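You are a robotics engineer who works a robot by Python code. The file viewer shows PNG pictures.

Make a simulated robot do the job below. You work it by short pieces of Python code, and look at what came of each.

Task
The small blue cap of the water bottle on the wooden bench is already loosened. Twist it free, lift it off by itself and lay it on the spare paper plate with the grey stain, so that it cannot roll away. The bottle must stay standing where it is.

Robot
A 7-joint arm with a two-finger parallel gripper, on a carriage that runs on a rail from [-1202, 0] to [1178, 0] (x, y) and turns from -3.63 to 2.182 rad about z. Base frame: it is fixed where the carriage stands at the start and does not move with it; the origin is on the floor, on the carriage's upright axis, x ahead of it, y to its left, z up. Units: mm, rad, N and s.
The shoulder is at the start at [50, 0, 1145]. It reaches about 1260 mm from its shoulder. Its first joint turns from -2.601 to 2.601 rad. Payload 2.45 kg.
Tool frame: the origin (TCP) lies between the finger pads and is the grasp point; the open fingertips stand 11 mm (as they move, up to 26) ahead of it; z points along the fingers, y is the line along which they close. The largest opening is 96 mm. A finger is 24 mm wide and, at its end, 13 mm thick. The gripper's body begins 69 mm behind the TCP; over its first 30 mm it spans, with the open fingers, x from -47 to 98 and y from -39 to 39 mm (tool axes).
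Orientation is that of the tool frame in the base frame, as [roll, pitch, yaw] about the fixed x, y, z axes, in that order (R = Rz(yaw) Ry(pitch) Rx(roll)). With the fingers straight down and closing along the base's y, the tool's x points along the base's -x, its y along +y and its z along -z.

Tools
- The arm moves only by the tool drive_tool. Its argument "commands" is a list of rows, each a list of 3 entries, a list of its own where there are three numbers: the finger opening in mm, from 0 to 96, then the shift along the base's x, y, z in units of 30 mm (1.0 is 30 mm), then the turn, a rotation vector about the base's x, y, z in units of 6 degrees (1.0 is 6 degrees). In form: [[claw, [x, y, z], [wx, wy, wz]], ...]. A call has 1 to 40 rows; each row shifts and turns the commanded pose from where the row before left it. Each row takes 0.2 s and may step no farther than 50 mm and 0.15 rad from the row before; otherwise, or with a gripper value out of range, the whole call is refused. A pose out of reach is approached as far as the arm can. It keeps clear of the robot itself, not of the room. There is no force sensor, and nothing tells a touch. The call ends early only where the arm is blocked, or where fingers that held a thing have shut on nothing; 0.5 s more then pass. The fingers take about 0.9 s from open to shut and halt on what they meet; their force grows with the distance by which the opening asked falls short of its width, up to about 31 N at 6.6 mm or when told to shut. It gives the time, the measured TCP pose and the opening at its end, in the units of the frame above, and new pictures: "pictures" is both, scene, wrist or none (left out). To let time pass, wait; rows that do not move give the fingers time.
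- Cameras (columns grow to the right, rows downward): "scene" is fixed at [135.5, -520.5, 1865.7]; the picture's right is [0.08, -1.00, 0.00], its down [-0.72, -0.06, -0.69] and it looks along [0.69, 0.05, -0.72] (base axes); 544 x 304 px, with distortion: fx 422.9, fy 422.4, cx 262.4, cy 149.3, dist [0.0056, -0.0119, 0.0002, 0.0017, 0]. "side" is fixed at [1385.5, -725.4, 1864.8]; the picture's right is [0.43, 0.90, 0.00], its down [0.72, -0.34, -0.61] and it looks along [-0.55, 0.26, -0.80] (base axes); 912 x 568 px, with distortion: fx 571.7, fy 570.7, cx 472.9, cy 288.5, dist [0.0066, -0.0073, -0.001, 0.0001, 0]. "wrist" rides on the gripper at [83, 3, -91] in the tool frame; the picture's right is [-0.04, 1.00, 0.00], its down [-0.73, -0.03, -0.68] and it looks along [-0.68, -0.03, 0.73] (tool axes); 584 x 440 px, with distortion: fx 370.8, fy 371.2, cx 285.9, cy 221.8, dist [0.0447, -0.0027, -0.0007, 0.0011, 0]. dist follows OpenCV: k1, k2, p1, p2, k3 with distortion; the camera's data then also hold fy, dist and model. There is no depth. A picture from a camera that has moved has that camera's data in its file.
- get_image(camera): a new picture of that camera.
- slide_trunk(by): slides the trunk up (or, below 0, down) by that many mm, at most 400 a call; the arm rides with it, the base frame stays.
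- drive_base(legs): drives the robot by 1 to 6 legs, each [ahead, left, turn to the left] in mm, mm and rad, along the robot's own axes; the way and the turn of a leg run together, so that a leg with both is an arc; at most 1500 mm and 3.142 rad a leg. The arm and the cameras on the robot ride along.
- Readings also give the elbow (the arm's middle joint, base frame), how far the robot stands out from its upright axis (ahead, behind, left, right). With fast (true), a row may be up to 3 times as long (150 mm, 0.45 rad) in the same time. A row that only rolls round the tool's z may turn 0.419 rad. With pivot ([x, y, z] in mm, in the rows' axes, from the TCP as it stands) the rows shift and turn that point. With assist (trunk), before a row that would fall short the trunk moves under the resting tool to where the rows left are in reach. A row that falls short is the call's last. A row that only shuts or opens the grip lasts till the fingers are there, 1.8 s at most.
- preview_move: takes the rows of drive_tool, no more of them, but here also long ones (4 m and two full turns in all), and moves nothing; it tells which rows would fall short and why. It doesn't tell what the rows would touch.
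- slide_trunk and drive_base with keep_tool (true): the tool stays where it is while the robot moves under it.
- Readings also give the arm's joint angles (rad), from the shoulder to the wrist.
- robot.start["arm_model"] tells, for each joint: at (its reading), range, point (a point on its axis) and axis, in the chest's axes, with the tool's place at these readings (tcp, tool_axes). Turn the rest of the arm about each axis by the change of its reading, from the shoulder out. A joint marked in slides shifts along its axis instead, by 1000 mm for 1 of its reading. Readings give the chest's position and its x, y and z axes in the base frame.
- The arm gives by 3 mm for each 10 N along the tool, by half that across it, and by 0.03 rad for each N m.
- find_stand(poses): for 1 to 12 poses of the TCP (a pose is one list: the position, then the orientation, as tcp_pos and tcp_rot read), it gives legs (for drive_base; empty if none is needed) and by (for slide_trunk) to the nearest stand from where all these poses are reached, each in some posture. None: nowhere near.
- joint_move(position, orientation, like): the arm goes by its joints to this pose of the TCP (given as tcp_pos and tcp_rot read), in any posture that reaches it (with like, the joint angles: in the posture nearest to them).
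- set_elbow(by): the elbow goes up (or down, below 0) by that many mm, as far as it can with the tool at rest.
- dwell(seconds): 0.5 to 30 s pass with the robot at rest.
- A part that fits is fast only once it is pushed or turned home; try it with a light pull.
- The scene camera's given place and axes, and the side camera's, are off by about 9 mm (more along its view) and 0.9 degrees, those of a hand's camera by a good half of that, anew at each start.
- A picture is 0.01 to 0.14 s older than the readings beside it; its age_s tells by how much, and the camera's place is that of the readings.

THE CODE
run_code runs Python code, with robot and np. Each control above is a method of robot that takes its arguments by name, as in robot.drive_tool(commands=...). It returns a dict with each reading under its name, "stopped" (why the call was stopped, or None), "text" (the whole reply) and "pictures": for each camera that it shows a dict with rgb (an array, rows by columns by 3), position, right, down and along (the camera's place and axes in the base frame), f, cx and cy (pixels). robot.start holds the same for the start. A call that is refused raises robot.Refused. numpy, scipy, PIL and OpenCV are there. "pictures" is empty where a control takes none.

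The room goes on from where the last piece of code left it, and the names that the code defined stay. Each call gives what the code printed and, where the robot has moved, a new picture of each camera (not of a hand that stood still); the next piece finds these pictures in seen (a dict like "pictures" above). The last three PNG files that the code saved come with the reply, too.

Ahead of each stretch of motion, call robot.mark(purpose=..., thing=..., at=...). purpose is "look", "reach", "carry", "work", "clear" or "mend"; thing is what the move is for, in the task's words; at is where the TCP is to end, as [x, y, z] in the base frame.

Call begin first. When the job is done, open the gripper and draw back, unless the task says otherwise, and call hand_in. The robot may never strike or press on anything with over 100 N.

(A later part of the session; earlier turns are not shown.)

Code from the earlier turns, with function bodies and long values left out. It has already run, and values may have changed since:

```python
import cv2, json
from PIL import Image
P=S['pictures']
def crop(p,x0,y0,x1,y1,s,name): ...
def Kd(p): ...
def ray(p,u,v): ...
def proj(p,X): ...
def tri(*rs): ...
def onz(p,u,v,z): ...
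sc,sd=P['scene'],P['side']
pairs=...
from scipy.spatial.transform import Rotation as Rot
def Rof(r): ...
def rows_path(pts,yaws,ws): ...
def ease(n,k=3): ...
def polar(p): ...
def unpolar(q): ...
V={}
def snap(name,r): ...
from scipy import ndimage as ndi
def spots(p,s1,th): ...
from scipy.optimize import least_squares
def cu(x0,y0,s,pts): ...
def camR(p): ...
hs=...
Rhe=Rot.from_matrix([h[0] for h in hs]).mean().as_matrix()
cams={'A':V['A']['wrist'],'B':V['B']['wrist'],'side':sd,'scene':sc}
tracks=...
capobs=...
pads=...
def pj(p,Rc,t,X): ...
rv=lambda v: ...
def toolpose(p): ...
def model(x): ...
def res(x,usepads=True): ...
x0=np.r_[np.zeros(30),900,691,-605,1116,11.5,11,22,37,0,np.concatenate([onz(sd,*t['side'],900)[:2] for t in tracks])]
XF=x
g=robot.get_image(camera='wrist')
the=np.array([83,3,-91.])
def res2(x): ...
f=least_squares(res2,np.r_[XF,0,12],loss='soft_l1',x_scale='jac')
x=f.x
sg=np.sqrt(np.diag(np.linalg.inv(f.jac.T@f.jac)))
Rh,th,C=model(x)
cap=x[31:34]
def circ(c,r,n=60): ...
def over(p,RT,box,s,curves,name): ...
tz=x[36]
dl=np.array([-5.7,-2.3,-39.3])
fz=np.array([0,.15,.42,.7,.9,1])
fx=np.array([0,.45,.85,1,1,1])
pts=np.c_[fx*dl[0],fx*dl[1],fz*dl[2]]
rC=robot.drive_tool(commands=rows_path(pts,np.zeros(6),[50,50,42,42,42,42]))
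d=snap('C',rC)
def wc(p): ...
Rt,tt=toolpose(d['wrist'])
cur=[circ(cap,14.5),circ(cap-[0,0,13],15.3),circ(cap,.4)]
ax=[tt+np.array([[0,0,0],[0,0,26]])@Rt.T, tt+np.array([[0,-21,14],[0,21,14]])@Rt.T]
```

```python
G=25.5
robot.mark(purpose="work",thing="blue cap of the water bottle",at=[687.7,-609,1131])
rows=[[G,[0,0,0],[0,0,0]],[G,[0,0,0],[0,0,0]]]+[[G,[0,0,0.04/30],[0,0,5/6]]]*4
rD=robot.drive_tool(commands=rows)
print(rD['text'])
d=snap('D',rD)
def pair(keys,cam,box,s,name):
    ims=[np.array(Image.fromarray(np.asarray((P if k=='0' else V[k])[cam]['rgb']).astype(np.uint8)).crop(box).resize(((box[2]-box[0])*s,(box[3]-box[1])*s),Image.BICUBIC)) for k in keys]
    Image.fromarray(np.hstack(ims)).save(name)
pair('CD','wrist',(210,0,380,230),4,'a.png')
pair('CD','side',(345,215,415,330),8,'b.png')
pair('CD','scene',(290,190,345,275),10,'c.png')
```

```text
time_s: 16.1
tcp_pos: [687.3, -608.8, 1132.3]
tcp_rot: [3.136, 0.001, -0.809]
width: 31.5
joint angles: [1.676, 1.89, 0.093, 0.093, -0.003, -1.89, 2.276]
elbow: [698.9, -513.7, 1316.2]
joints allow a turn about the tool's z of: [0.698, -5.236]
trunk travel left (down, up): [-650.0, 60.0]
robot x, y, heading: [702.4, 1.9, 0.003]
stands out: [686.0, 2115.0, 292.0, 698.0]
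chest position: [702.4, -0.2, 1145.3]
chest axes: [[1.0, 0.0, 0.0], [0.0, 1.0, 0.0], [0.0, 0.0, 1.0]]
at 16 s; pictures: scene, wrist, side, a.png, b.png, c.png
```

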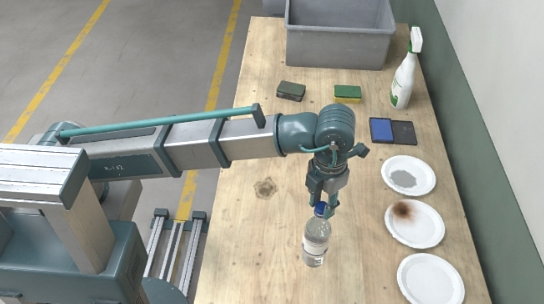

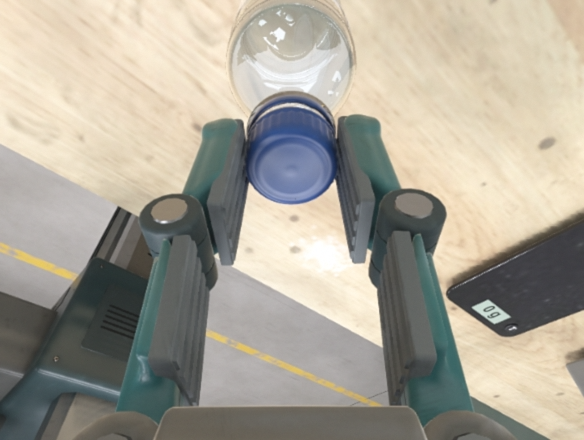

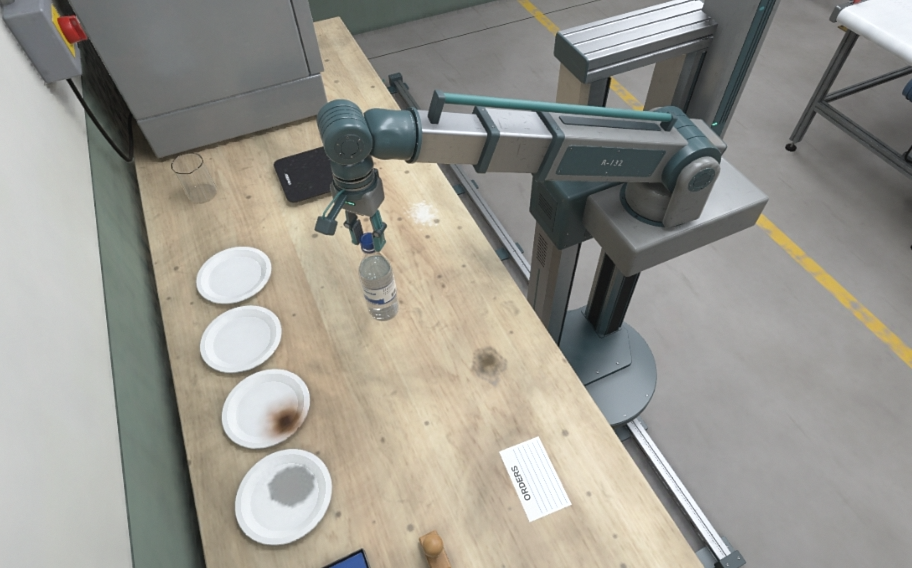

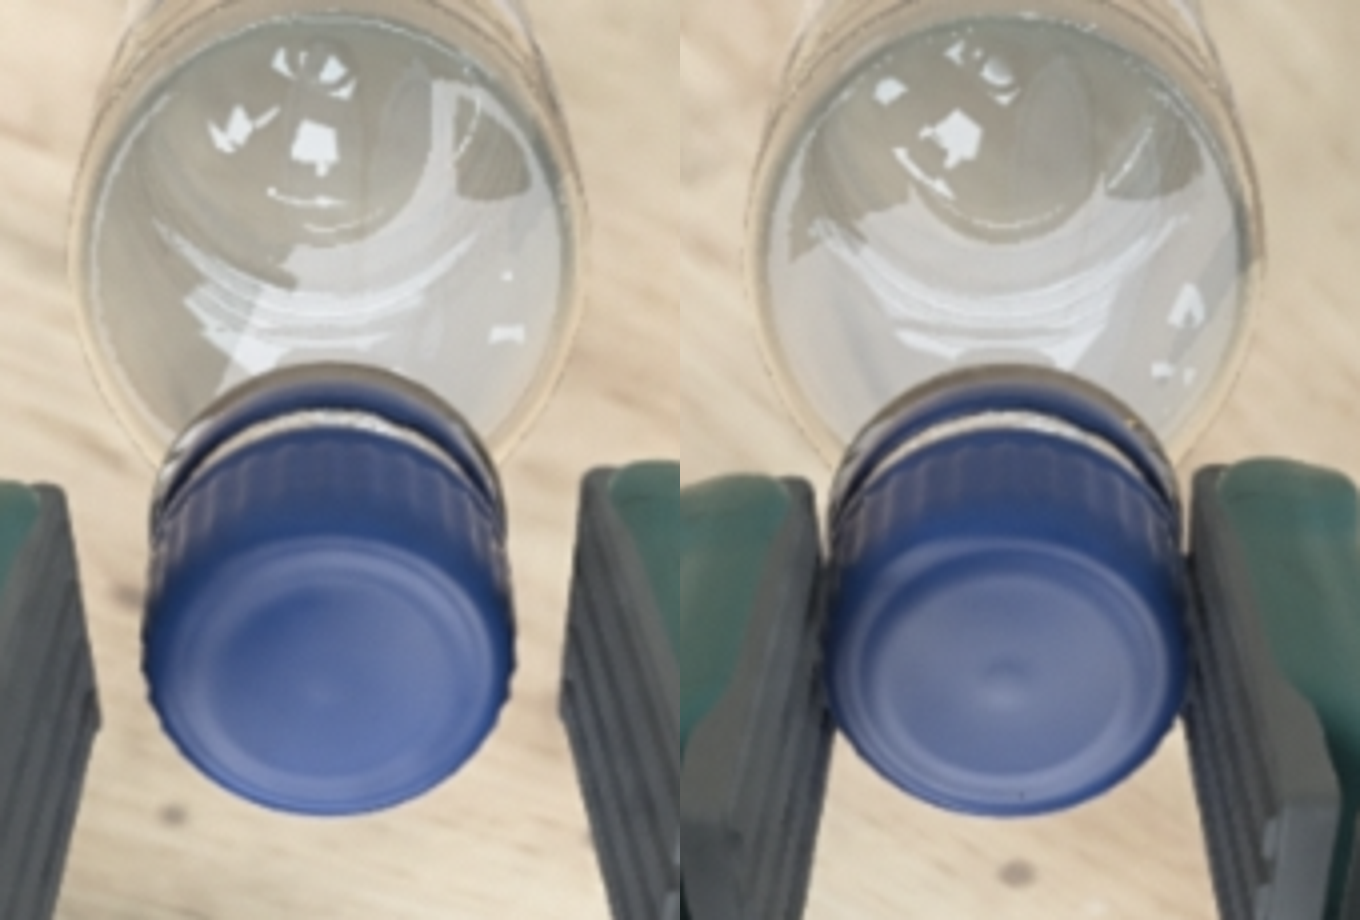

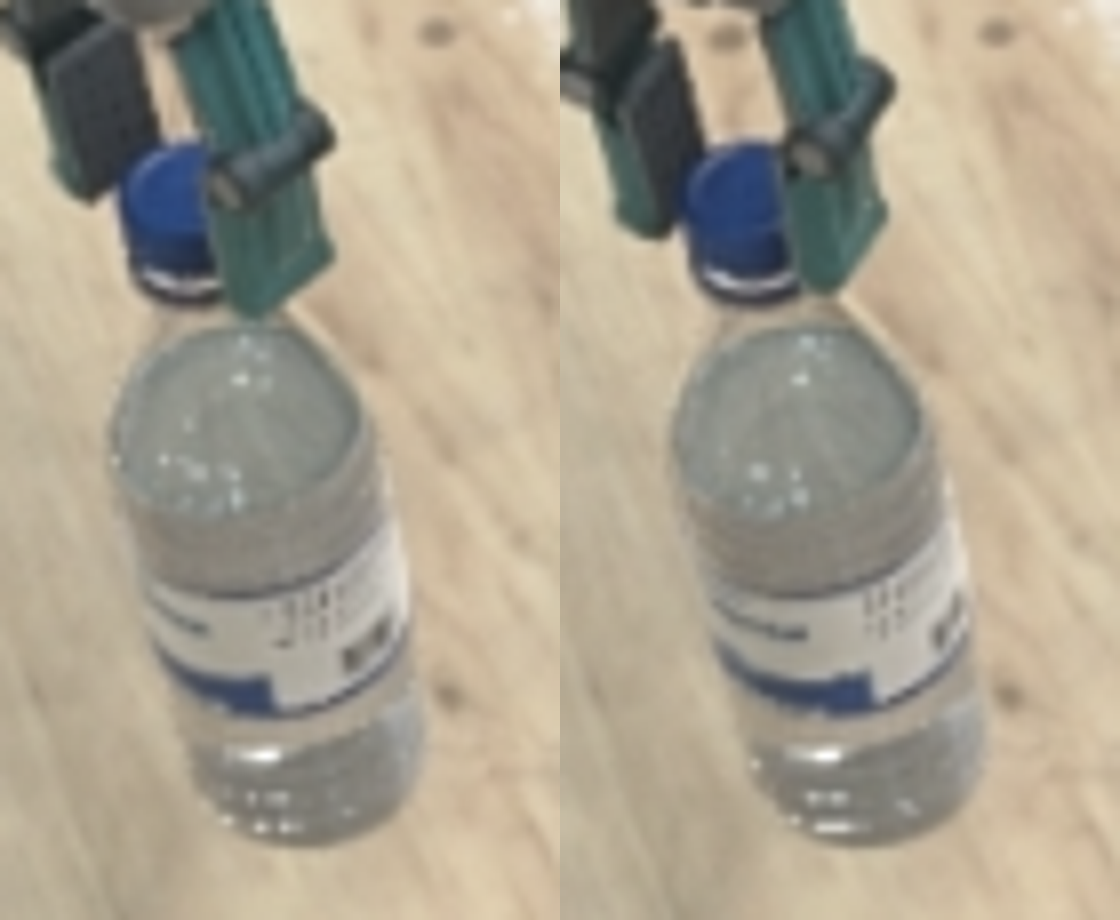

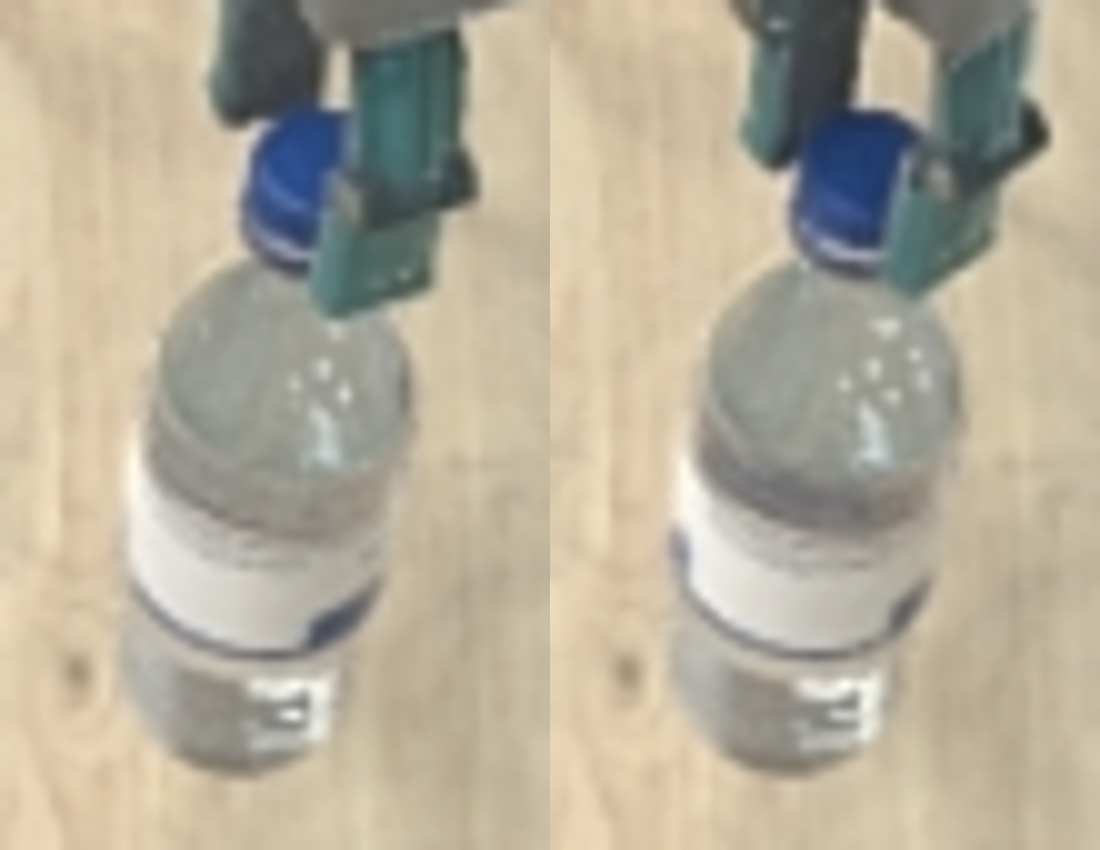

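```python
ims=[robot.get_image(camera='wrist')['pictures']['wrist'] for i in range(5)]
wD=dict(ims[0]);wD['rgb']=np.mean([np.asarray(i['rgb'],float) for i in ims],0)
wD['rgb']=255*(wD['rgb']/255)**.6
Rt,tt=toolpose(wD);print(tt,Rt[:,2])
cur=[]
for y in (-15.75,15.75): cur.append(np.array([[12,y,6],[12,y,26],[0,y,26],[0,y,20],[0,y,26],[-12,y,26],[-12,y,6]]))
over(wD,(Rh,th),(225,80,360,215),8,cur,'a.png')
crop(wD,225,80,360,215,8,'b.png')
cur=[circ(cap-[0,0,h],r)[np.r_[48:60,0:12]] for h,r in ((12.5,15.3),(16,15.),(19.5,15.),(21,16.5))]
over(V['A']['wrist'],C['A'],(245,195,325,275),12,cur,'c.png')
```

```text
[ 688.42136614 -608.87535144 1132.29455088] [-0.00373296 -0.00178711 -0.99999144]
at 16 s; pictures: a.png, b.png, c.png
```

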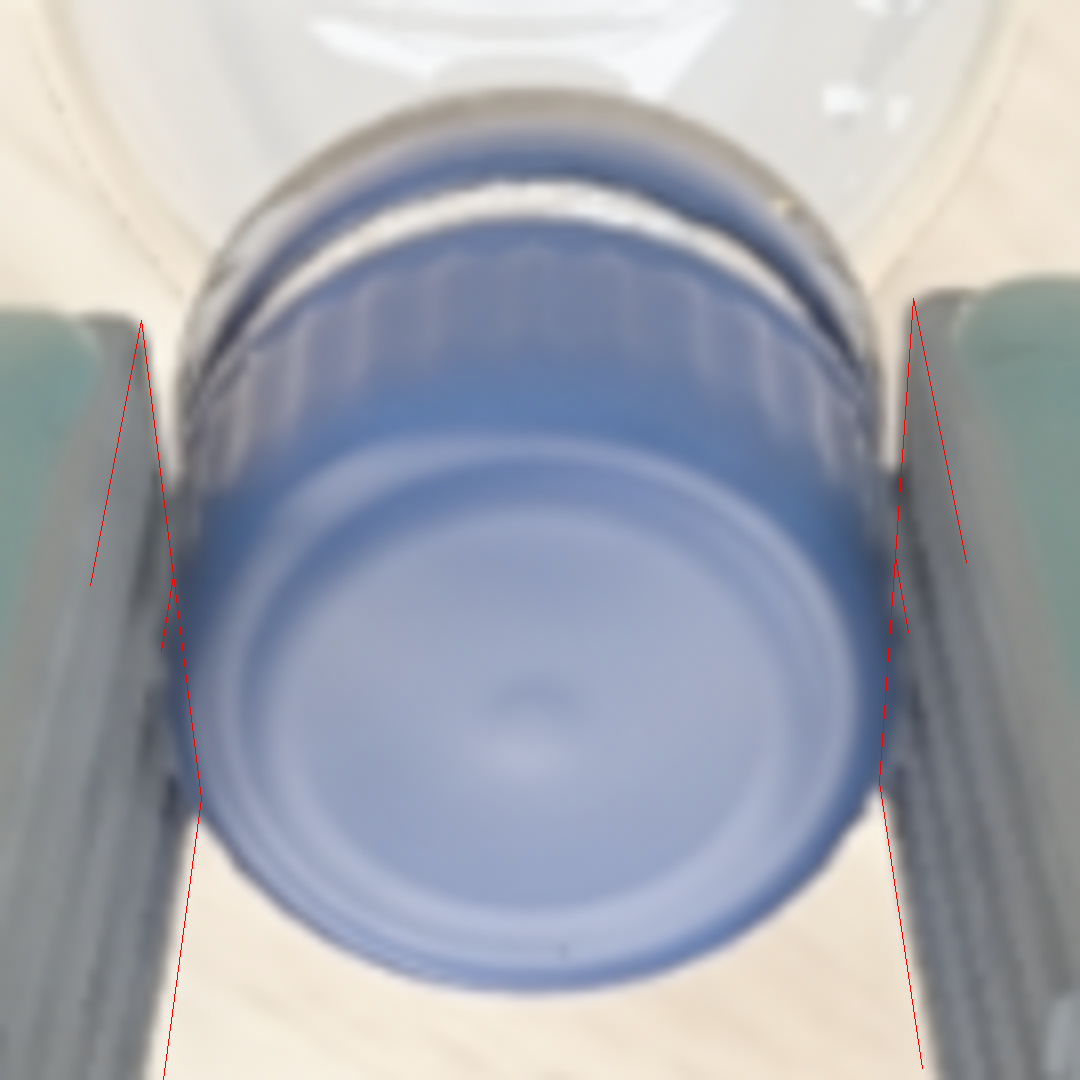

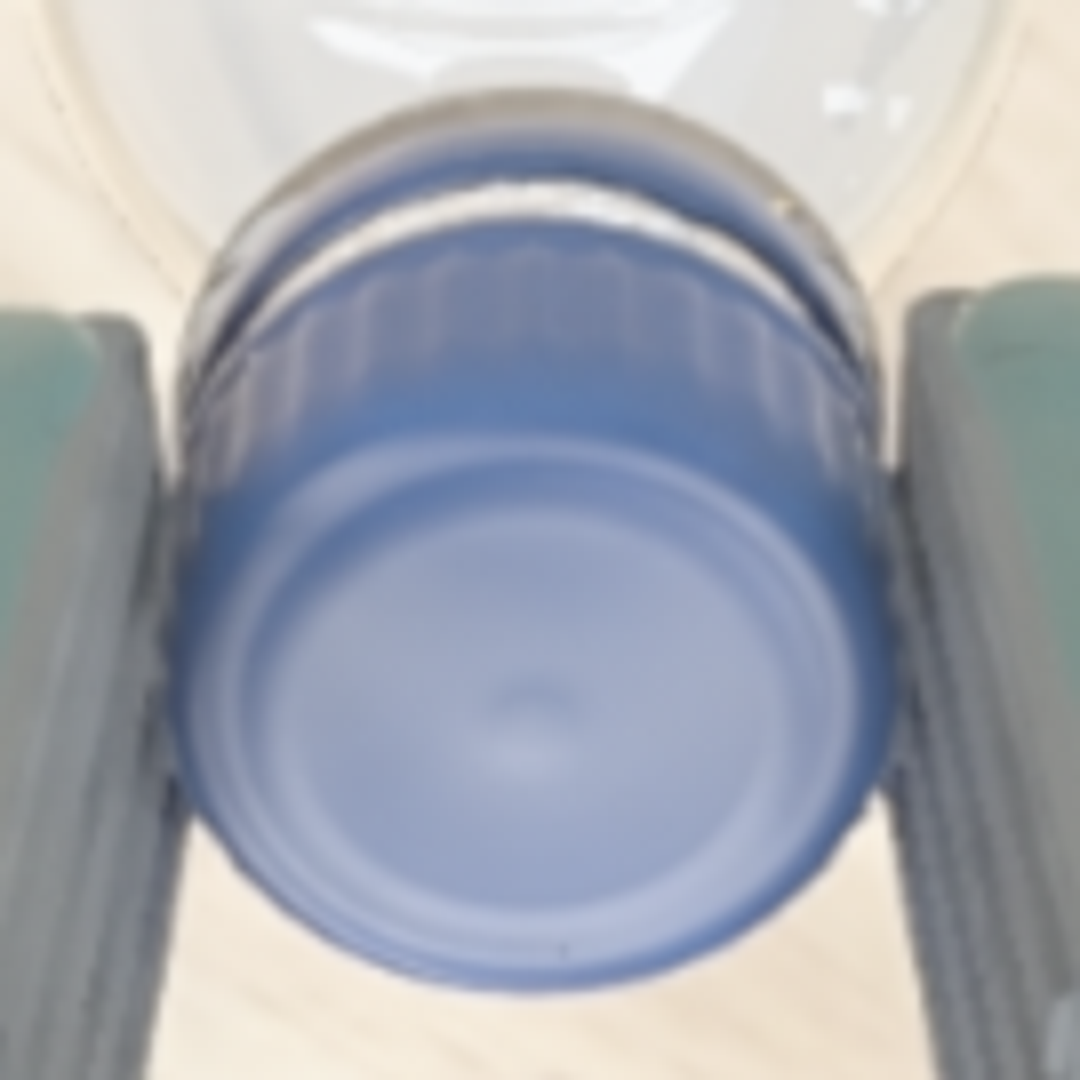

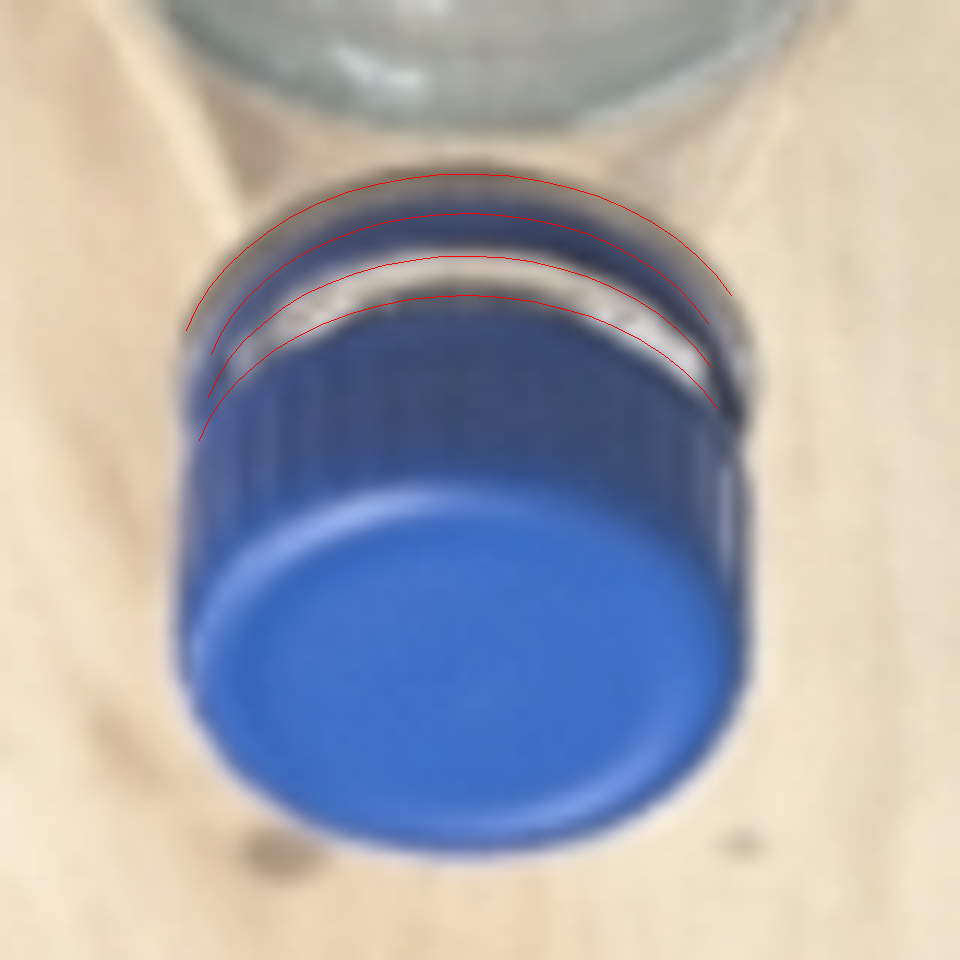

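```python
def unwrap(img,cam,a0,zs=np.arange(955,1012,1.),r=32):
    a=np.radians(a0+np.arange(-60,60.1,.5));A,Z=np.meshgrid(a,zs)
    X=np.c_[cap[0]+r*np.cos(A).ravel(),cap[1]+r*np.sin(A).ravel(),Z.ravel()]
    uv=pj(cams[cam],*C[cam],X);g=np.asarray(img['rgb'],float)[:,:,0]
    U=ndi.map_coordinates(g,[uv[:,1],uv[:,0]],order=1).reshape(A.shape);return U-U.mean(1,keepdims=True)
def turn(k):
    U0=unwrap(sd,'side',-10);U1=unwrap(V[k]['side'],'side',-10);best=[]
    for s_ in range(-60,110):
        a=U0[:,max(0,-s_):U0.shape[1]-max(0,s_)];b=U1[:,max(0,s_):U1.shape[1]-max(0,-s_)]
        a=a-a.mean(1,keepdims=True);b=b-b.mean(1,keepdims=True)
        best.append(((a*b).sum()/np.sqrt((a*a).sum()*(b*b).sum()),s_*.5))
    return max(best)
print('C',turn('C'),'D',turn('D'))
robot.mark(purpose="work",thing="blue cap of the water bottle",at=[687.7,-609,1128])
rows=[[G,[0,0,-1.6/30],[0,0,0]]]*2+[[G,[0,0,0],[0,0,0]]]+[[G,[0,0,0],[0,0,3/6]]]*3
rE=robot.drive_tool(commands=rows)
print(rE['text'])
d=snap('E',rE);print(toolpose(d['wrist'])[1],'E',turn('E'))
pair('DE','wrist',(210,0,380,230),4,'a.png')
pair('DE','side',(345,215,415,330),8,'b.png')
```

```text
C (np.float64(0.9941770604341659), 0.0) D (np.float64(0.9157872871031826), 16.5)
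time_s: 17.8
tcp_pos: [687.6, -609.8, 1131.7]
tcp_rot: [3.135, 0.0, -0.657]
width: 31.5
joint angles: [1.676, 1.89, 0.093, 0.093, -0.003, -1.885, 2.121]
elbow: [699.1, -515.1, 1316.2]
joints allow a turn about the tool's z of: [0.873, -5.061]
trunk travel left (down, up): [-650.0, 60.0]
robot x, y, heading: [702.4, 1.9, 0.003]
stands out: [686.0, 2115.0, 293.0, 687.0]
chest position: [701.7, 0.6, 1144.1]
chest axes: [[1.0, 0.0, 0.0], [0.0, 1.0, -0.0006], [0.0, 0.0006, 1.0]]
[ 686.61085731 -608.98643476 1130.40266573] E (np.float64(0.885970083695662), 26.0)
at 18 s; pictures: scene, wrist, side, a.png, b.png
```

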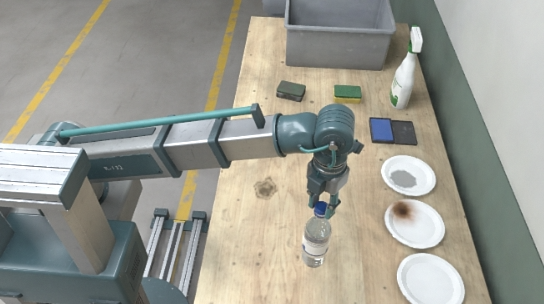

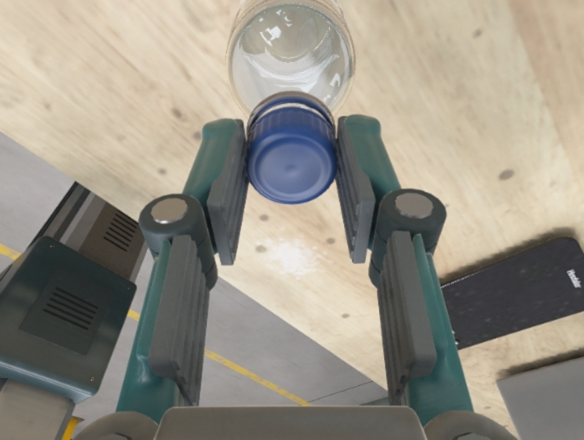

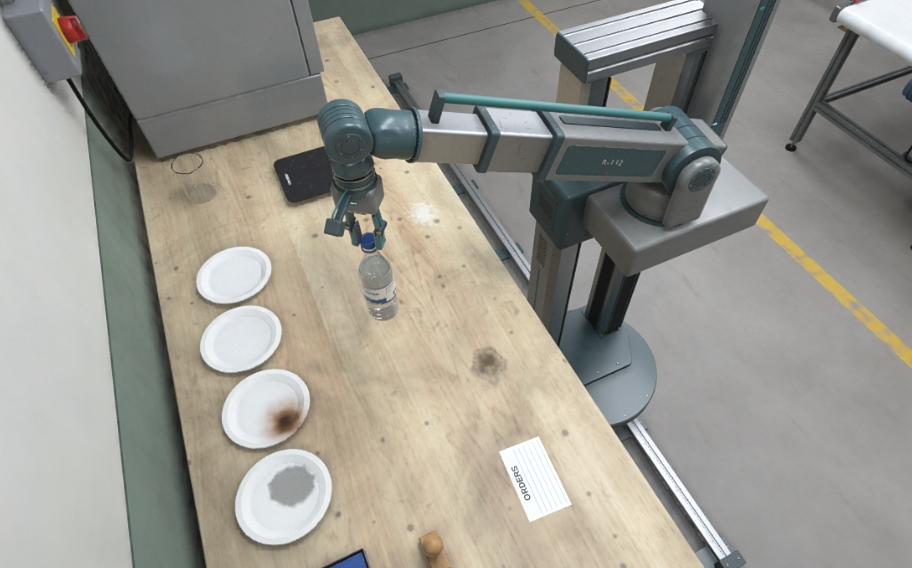

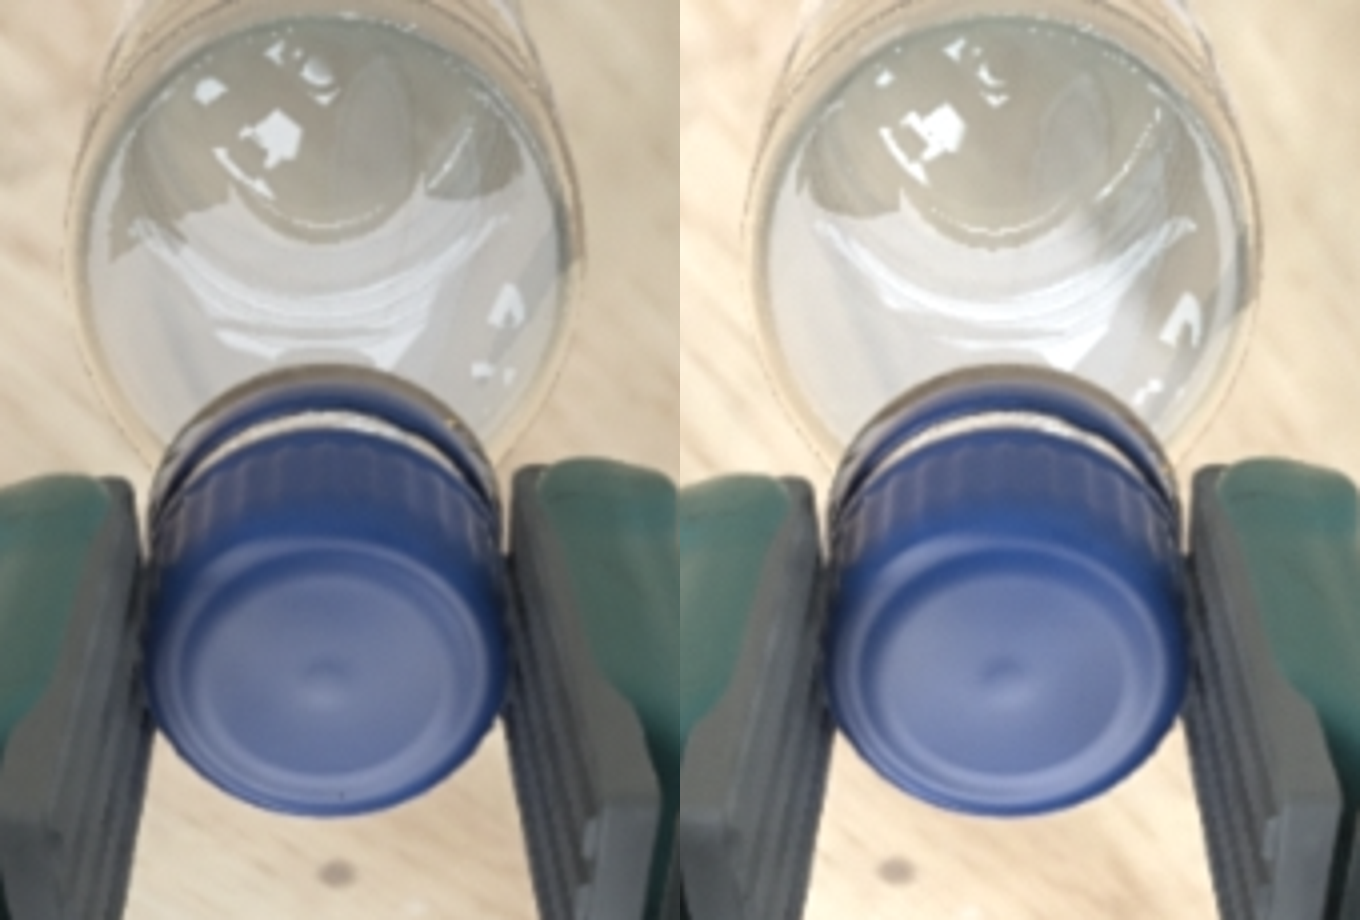

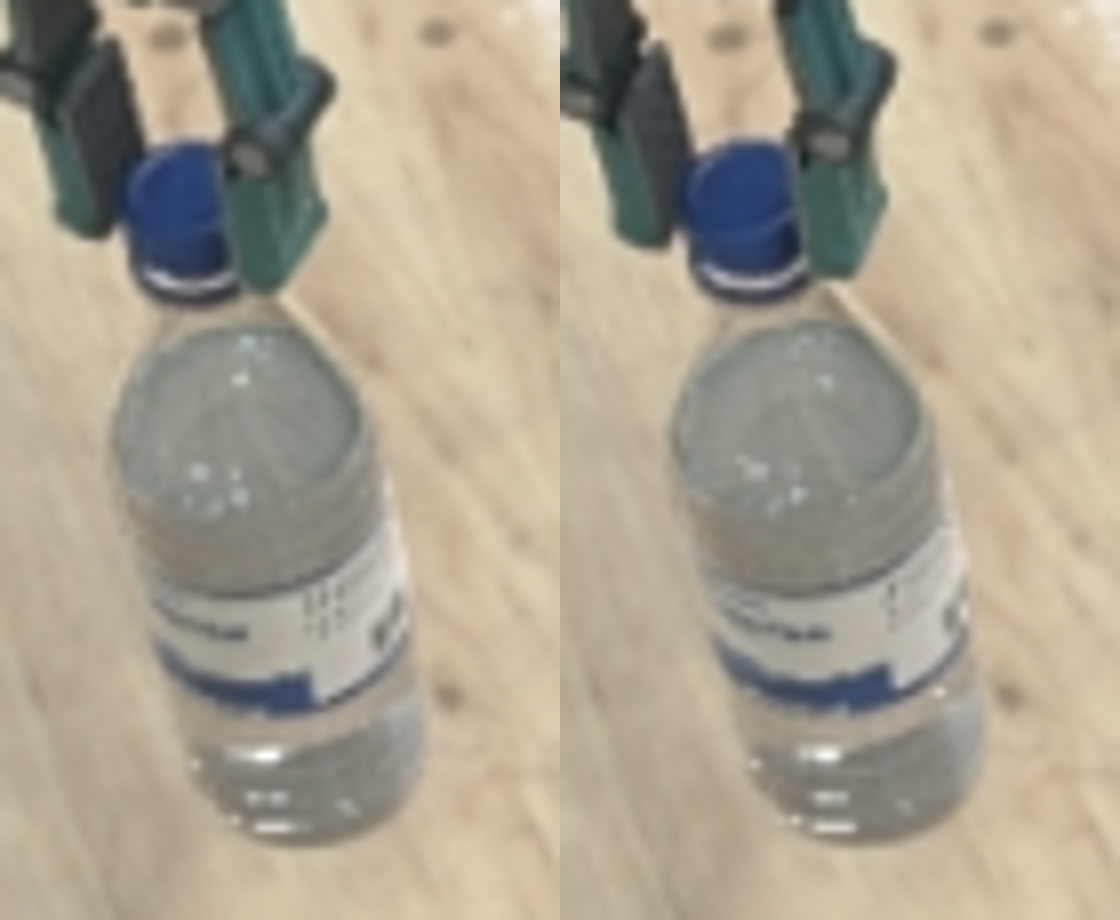

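```python
ZB=898.5
gx,gy=np.meshgrid(np.arange(330,960,1.5),np.arange(-900,-340,1.5));GX=np.c_[gx.ravel(),gy.ravel(),np.full(gx.size,ZB)]
def prep(p):
    g=np.asarray(p['rgb'],float)[:,:,2];g=np.log(g+10);return ndi.gaussian_filter(g,1.2)-ndi.gaussian_filter(g,6)
def okm(uv):
    u,v=uv.T
    return (u>8)&(u<575)&(v>8)&(v<430)&~((u>205)&(u<378)&(v<225))&~((v>100)&(((u>120)&(u<260))|((u>325)&(u<465))))
def relpose(k0,k1,T0=None):
    p0_,p1_=V[k0]['wrist'],V[k1]['wrist'];R0,t0=T0 or toolpose(p0_);R1,t1=toolpose(p1_)
    uv0=pj(p0_,R0@Rh,t0+R0@th,GX);uv1=pj(p1_,R1@Rh,t1+R1@th,GX)
    m=okm(uv0)&okm(uv1);X=GX[m];I0=ndi.map_coordinates(prep(p0_),uv0[m].T[::-1],order=1);g1=prep(p1_)
    def rs(x):
        R=rv(x[3:]/300)@R1;t=t1+x[:3]
        return ndi.map_coordinates(g1,pj(p1_,R@Rh,t+R@th,X).T[::-1],order=1)-I0
    f=least_squares(rs,np.zeros(6)+1e-3,loss='soft_l1',f_scale=.02,jac='3-point')
    R=rv(f.x[3:]/300)@R1;return R,t1+f.x[:3],f.fun.std()/I0.std(),m.sum()
TC=toolpose(V['C']['wrist']);print('C',TC[1].round(2),TC[0][:,2].round(4),Rot.from_matrix(TC[0]).as_euler('xyz')[2])
for k in 'DE':
    R,t,q,n=relpose('C',k);print(k,t.round(2),R[:,2].round(4),round(Rot.from_matrix(R).as_euler('xyz')[2],4),round(q,2),n)
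```

```text
C [ 687.57 -608.44 1130.95] [-0.0035  0.0006 -1.    ] -1.1571960156418708
D [ 686.19 -607.34 1132.14] [-0.0016 -0.0072 -1.    ] -0.8123 0.75 6376
E [ 686.85 -608.01 1131.49] [-0.0063 -0.0081 -0.9999] -0.6574 0.75 1281
at 18 s; pictures: none, as the robot has not moved
```

```python
robot.mark(purpose="mend",thing="water bottle",at=[687.7,-609,1132])
rows=[[G,[0,0,2.1/30],[0,0,0]]]*2+[[G,[0,0,0],[0,0,-7/6]]]*4
rF=robot.drive_tool(commands=rows)
print(rF['text'])
d=snap('F',rF);print(toolpose(d['wrist'])[1],'F',turn('F'))
pair('EF','wrist',(210,0,380,230),4,'a.png')
pair('CF','side',(345,215,415,330),8,'b.png')
R,t,q,n=relpose('C','F');print(t.round(2),R[:,2].round(4),round(Rot.from_matrix(R).as_euler('xyz')[2],4),round(q,2),n)
```

```text
time_s: 19.5
tcp_pos: [688.0, -609.6, 1131.7]
tcp_rot: [3.137, 0.003, -1.145]
width: 31.5
joint angles: [1.674, 1.89, 0.093, 0.093, -0.007, -1.89, 2.609]
elbow: [698.4, -513.6, 1317.0]
joints allow a turn about the tool's z of: [0.349, -5.585]
trunk travel left (down, up): [-650.0, 60.0]
robot x, y, heading: [702.4, 1.9, 0.003]
stands out: [686.0, 2115.0, 292.0, 713.0]
chest position: [702.4, 0.3, 1144.0]
chest axes: [[1.0, -0.0001, 0.0001], [0.0001, 1.0, 0.0], [-0.0001, 0.0, 1.0]]
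[ 687.00226578 -608.01442223 1131.20488485] F (np.float64(0.9199615088421745), 8.5)
[ 686.96 -608.08 1130.99] [-0.0078 -0.0007 -1.    ] -1.1443 0.67 26062
at 20 s; pictures: scene, wrist, side, a.png, b.png
```

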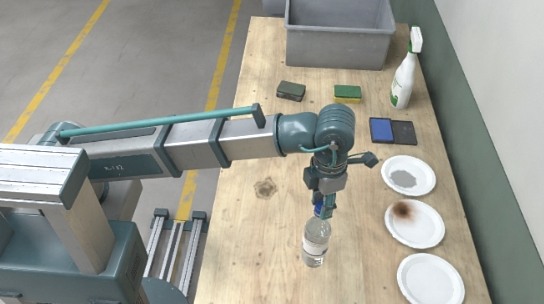

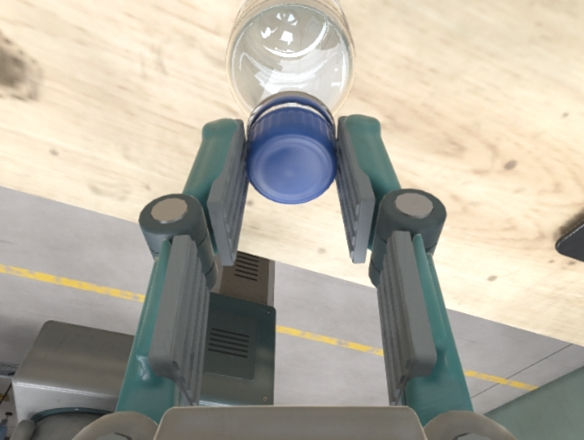

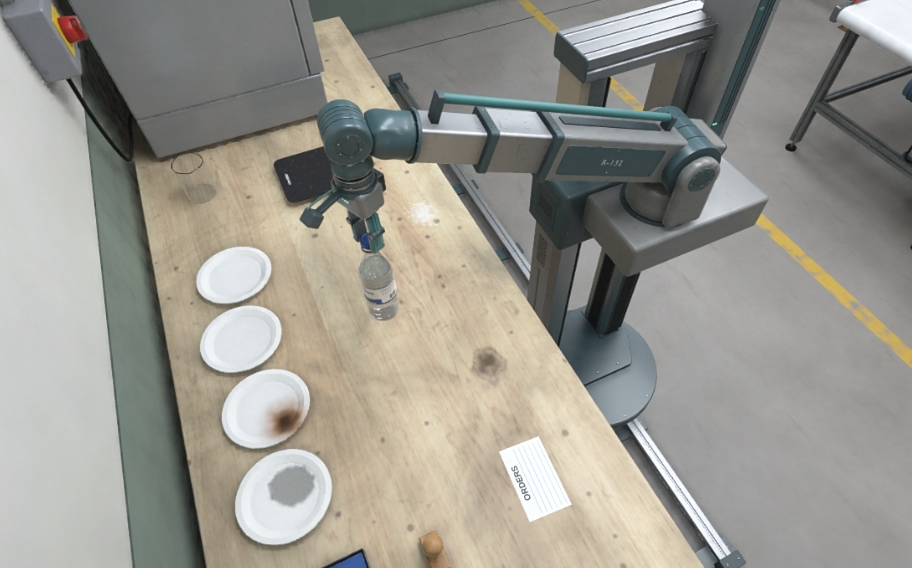

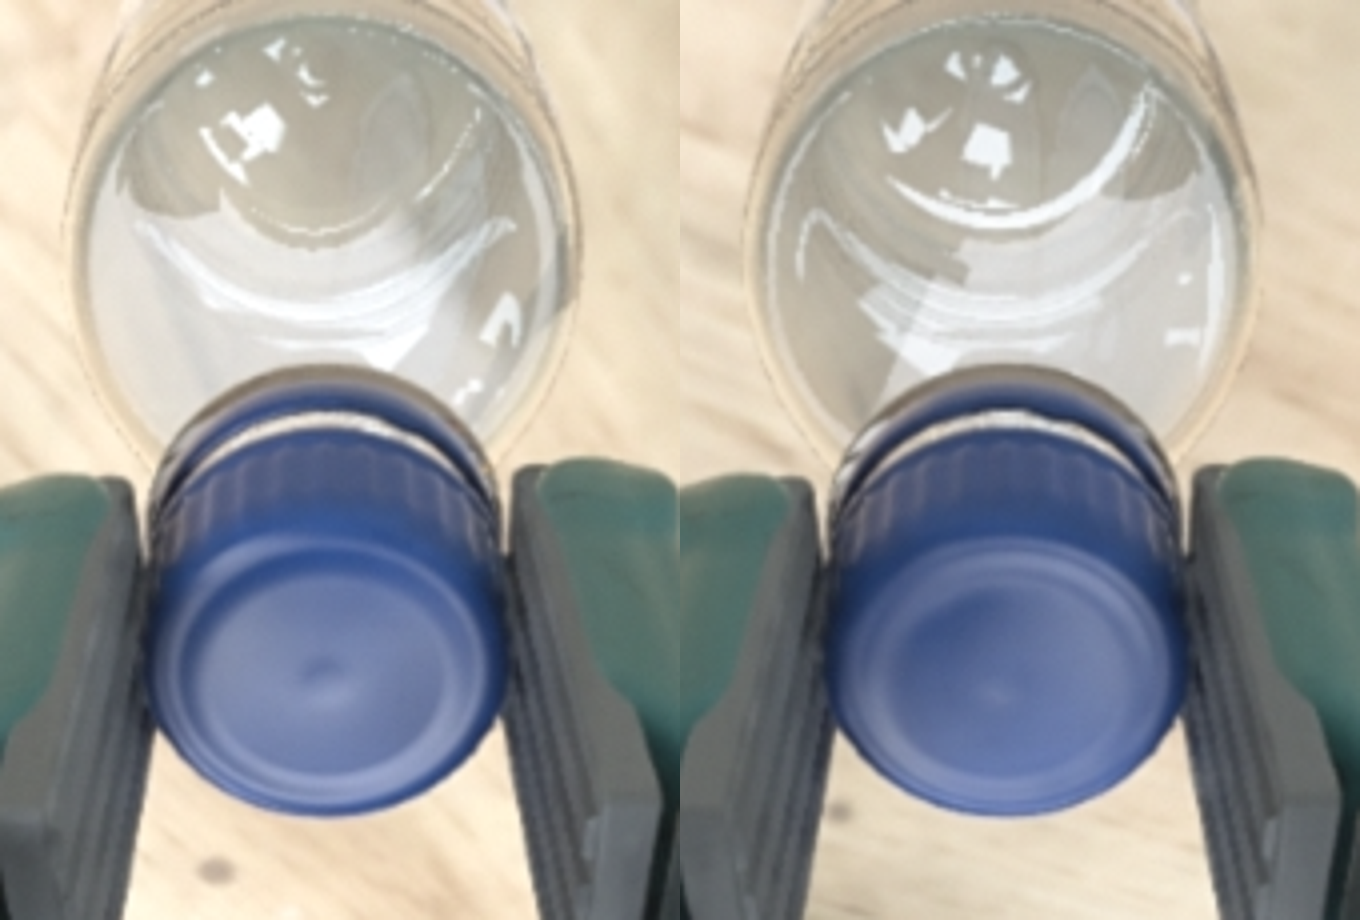

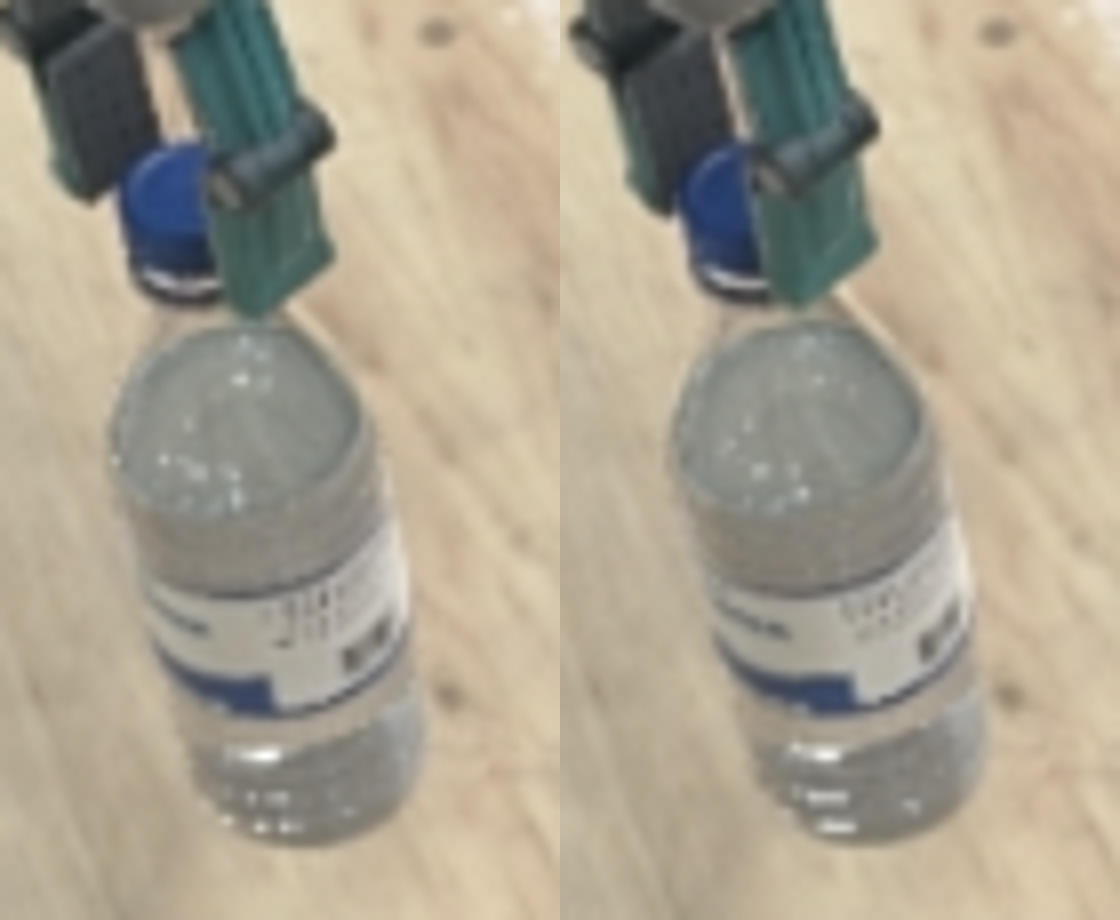

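```python
robot.mark(purpose="work",thing="blue cap of the water bottle",at=[687.7,-609,1132])
rG=robot.drive_tool(commands=[[G,[0,0,0],[0,0,23/6]]])
print(rG['text'])
d=snap('G',rG);print(toolpose(d['wrist'])[1],'G',turn('G'))
pair('FG','wrist',(210,0,380,230),4,'a.png')
pair('FG','side',(345,215,415,330),8,'b.png')
```

```text
time_s: 20.3
tcp_pos: [688.4, -609.2, 1131.7]
tcp_rot: [3.132, 0.005, -0.741]
width: 31.5
joint angles: [1.672, 1.89, 0.093, 0.093, -0.009, -1.887, 2.208]
elbow: [698.9, -512.5, 1315.3]
joints allow a turn about the tool's z of: [0.698, -5.061]
trunk travel left (down, up): [-650.0, 60.0]
robot x, y, heading: [702.4, 1.9, 0.003]
stands out: [686.0, 2115.0, 292.0, 694.0]
chest position: [702.4, 0.3, 1144.0]
chest axes: [[1.0, 0.0, 0.0], [0.0, 1.0, 0.0], [0.0, 0.0, 1.0]]
[ 688.2282435  -609.08019486 1130.35961031] G (np.float64(0.8964845636252833), 21.0)
at 20 s; pictures: scene, wrist, side, a.png, b.png
```

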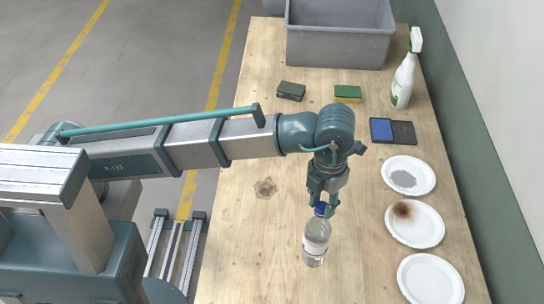

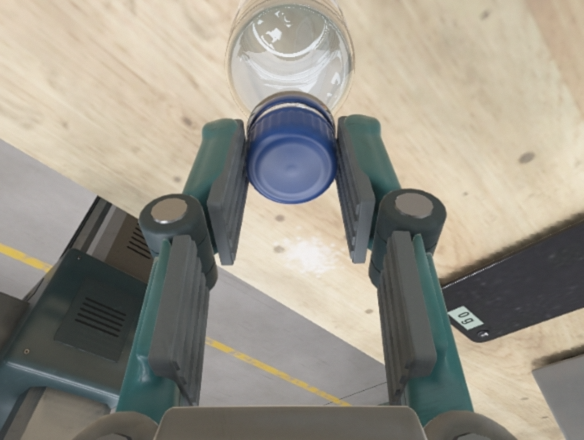

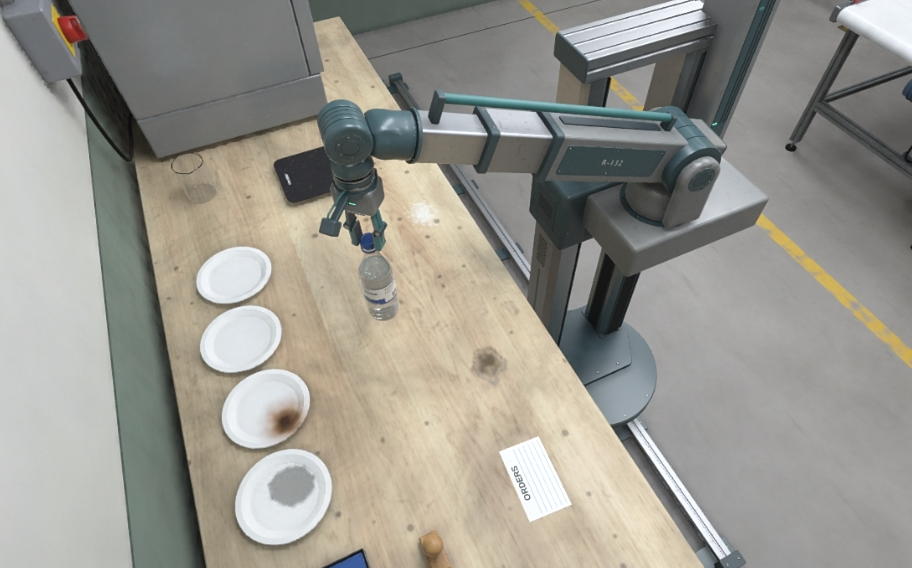

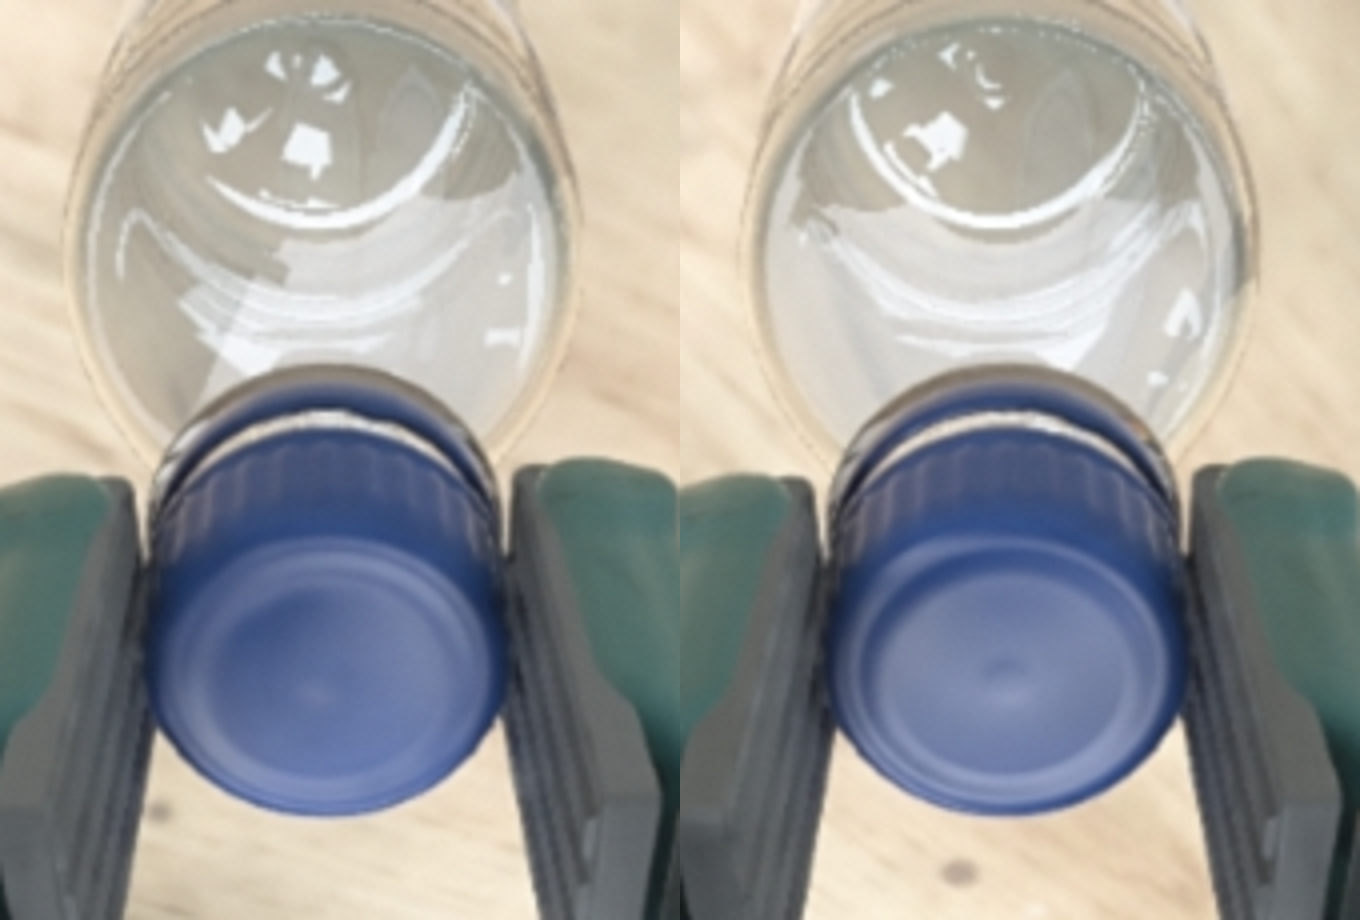

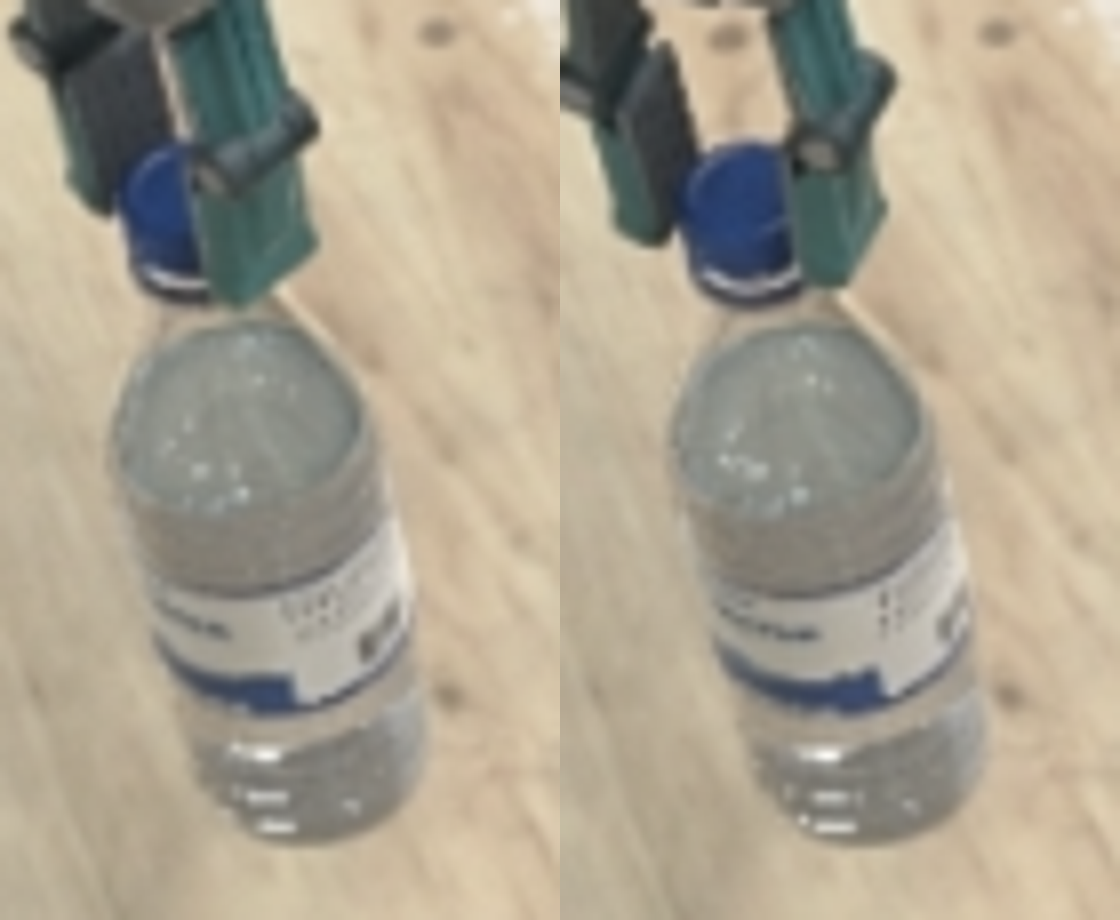

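```python
import matplotlib; matplotlib.use('Agg')
```

```text
Traceback (most recent call last):
  File "code19", line 2, in <module>
    import matplotlib; matplotlib.use('Agg')
    ^^^^^^^^^^^^^^^^^
ModuleNotFoundError: No module named 'matplotlib'
at 20 s; pictures: none, as the robot has not moved
```

```python
a=np.radians(np.arange(-75,75.01,.125));zs=np.arange(14,36,.125);A,Z=np.meshgrid(a,zs)
X=np.c_[0.3+15.5*np.cos(A).ravel(),0.1+15.5*np.sin(A).ravel(),Z.ravel()]
uv=pj(cams['A'],Rh,th,X);out=[]
for k in 'CDEFG':
    g=np.asarray(V[k]['wrist']['rgb'],float)[:,:,0]
    U=ndi.map_coordinates(g,uv.T[::-1],order=3).reshape(A.shape)
    pr=U[(zs>20)&(zs<24)].mean(0);pr=pr-ndi.gaussian_filter1d(pr,40)
    m=np.abs(a)<np.radians(55);ns=np.arange(20,80,.25);F_=np.array([(pr[m]*np.exp(-1j*n*a[m])).sum() for n in ns]);i=np.abs(F_).argmax()
    print(k,ns[i],np.degrees(np.angle(F_[i]))/ns[i])
    out.append(np.clip((U/np.median(U[(zs>20)&(zs<24)])-.5)*255,0,255))
Image.fromarray(np.vstack(out).astype(np.uint8)).save('a.png')
```

```text
C 29.75 -1.3860688903182874
D 29.75 -0.276511616821639
E 30.0 -0.04497196264340418
F 29.75 -0.21946118414731464
G 29.75 -0.2081896188238677
at 20 s; pictures: a.png
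```

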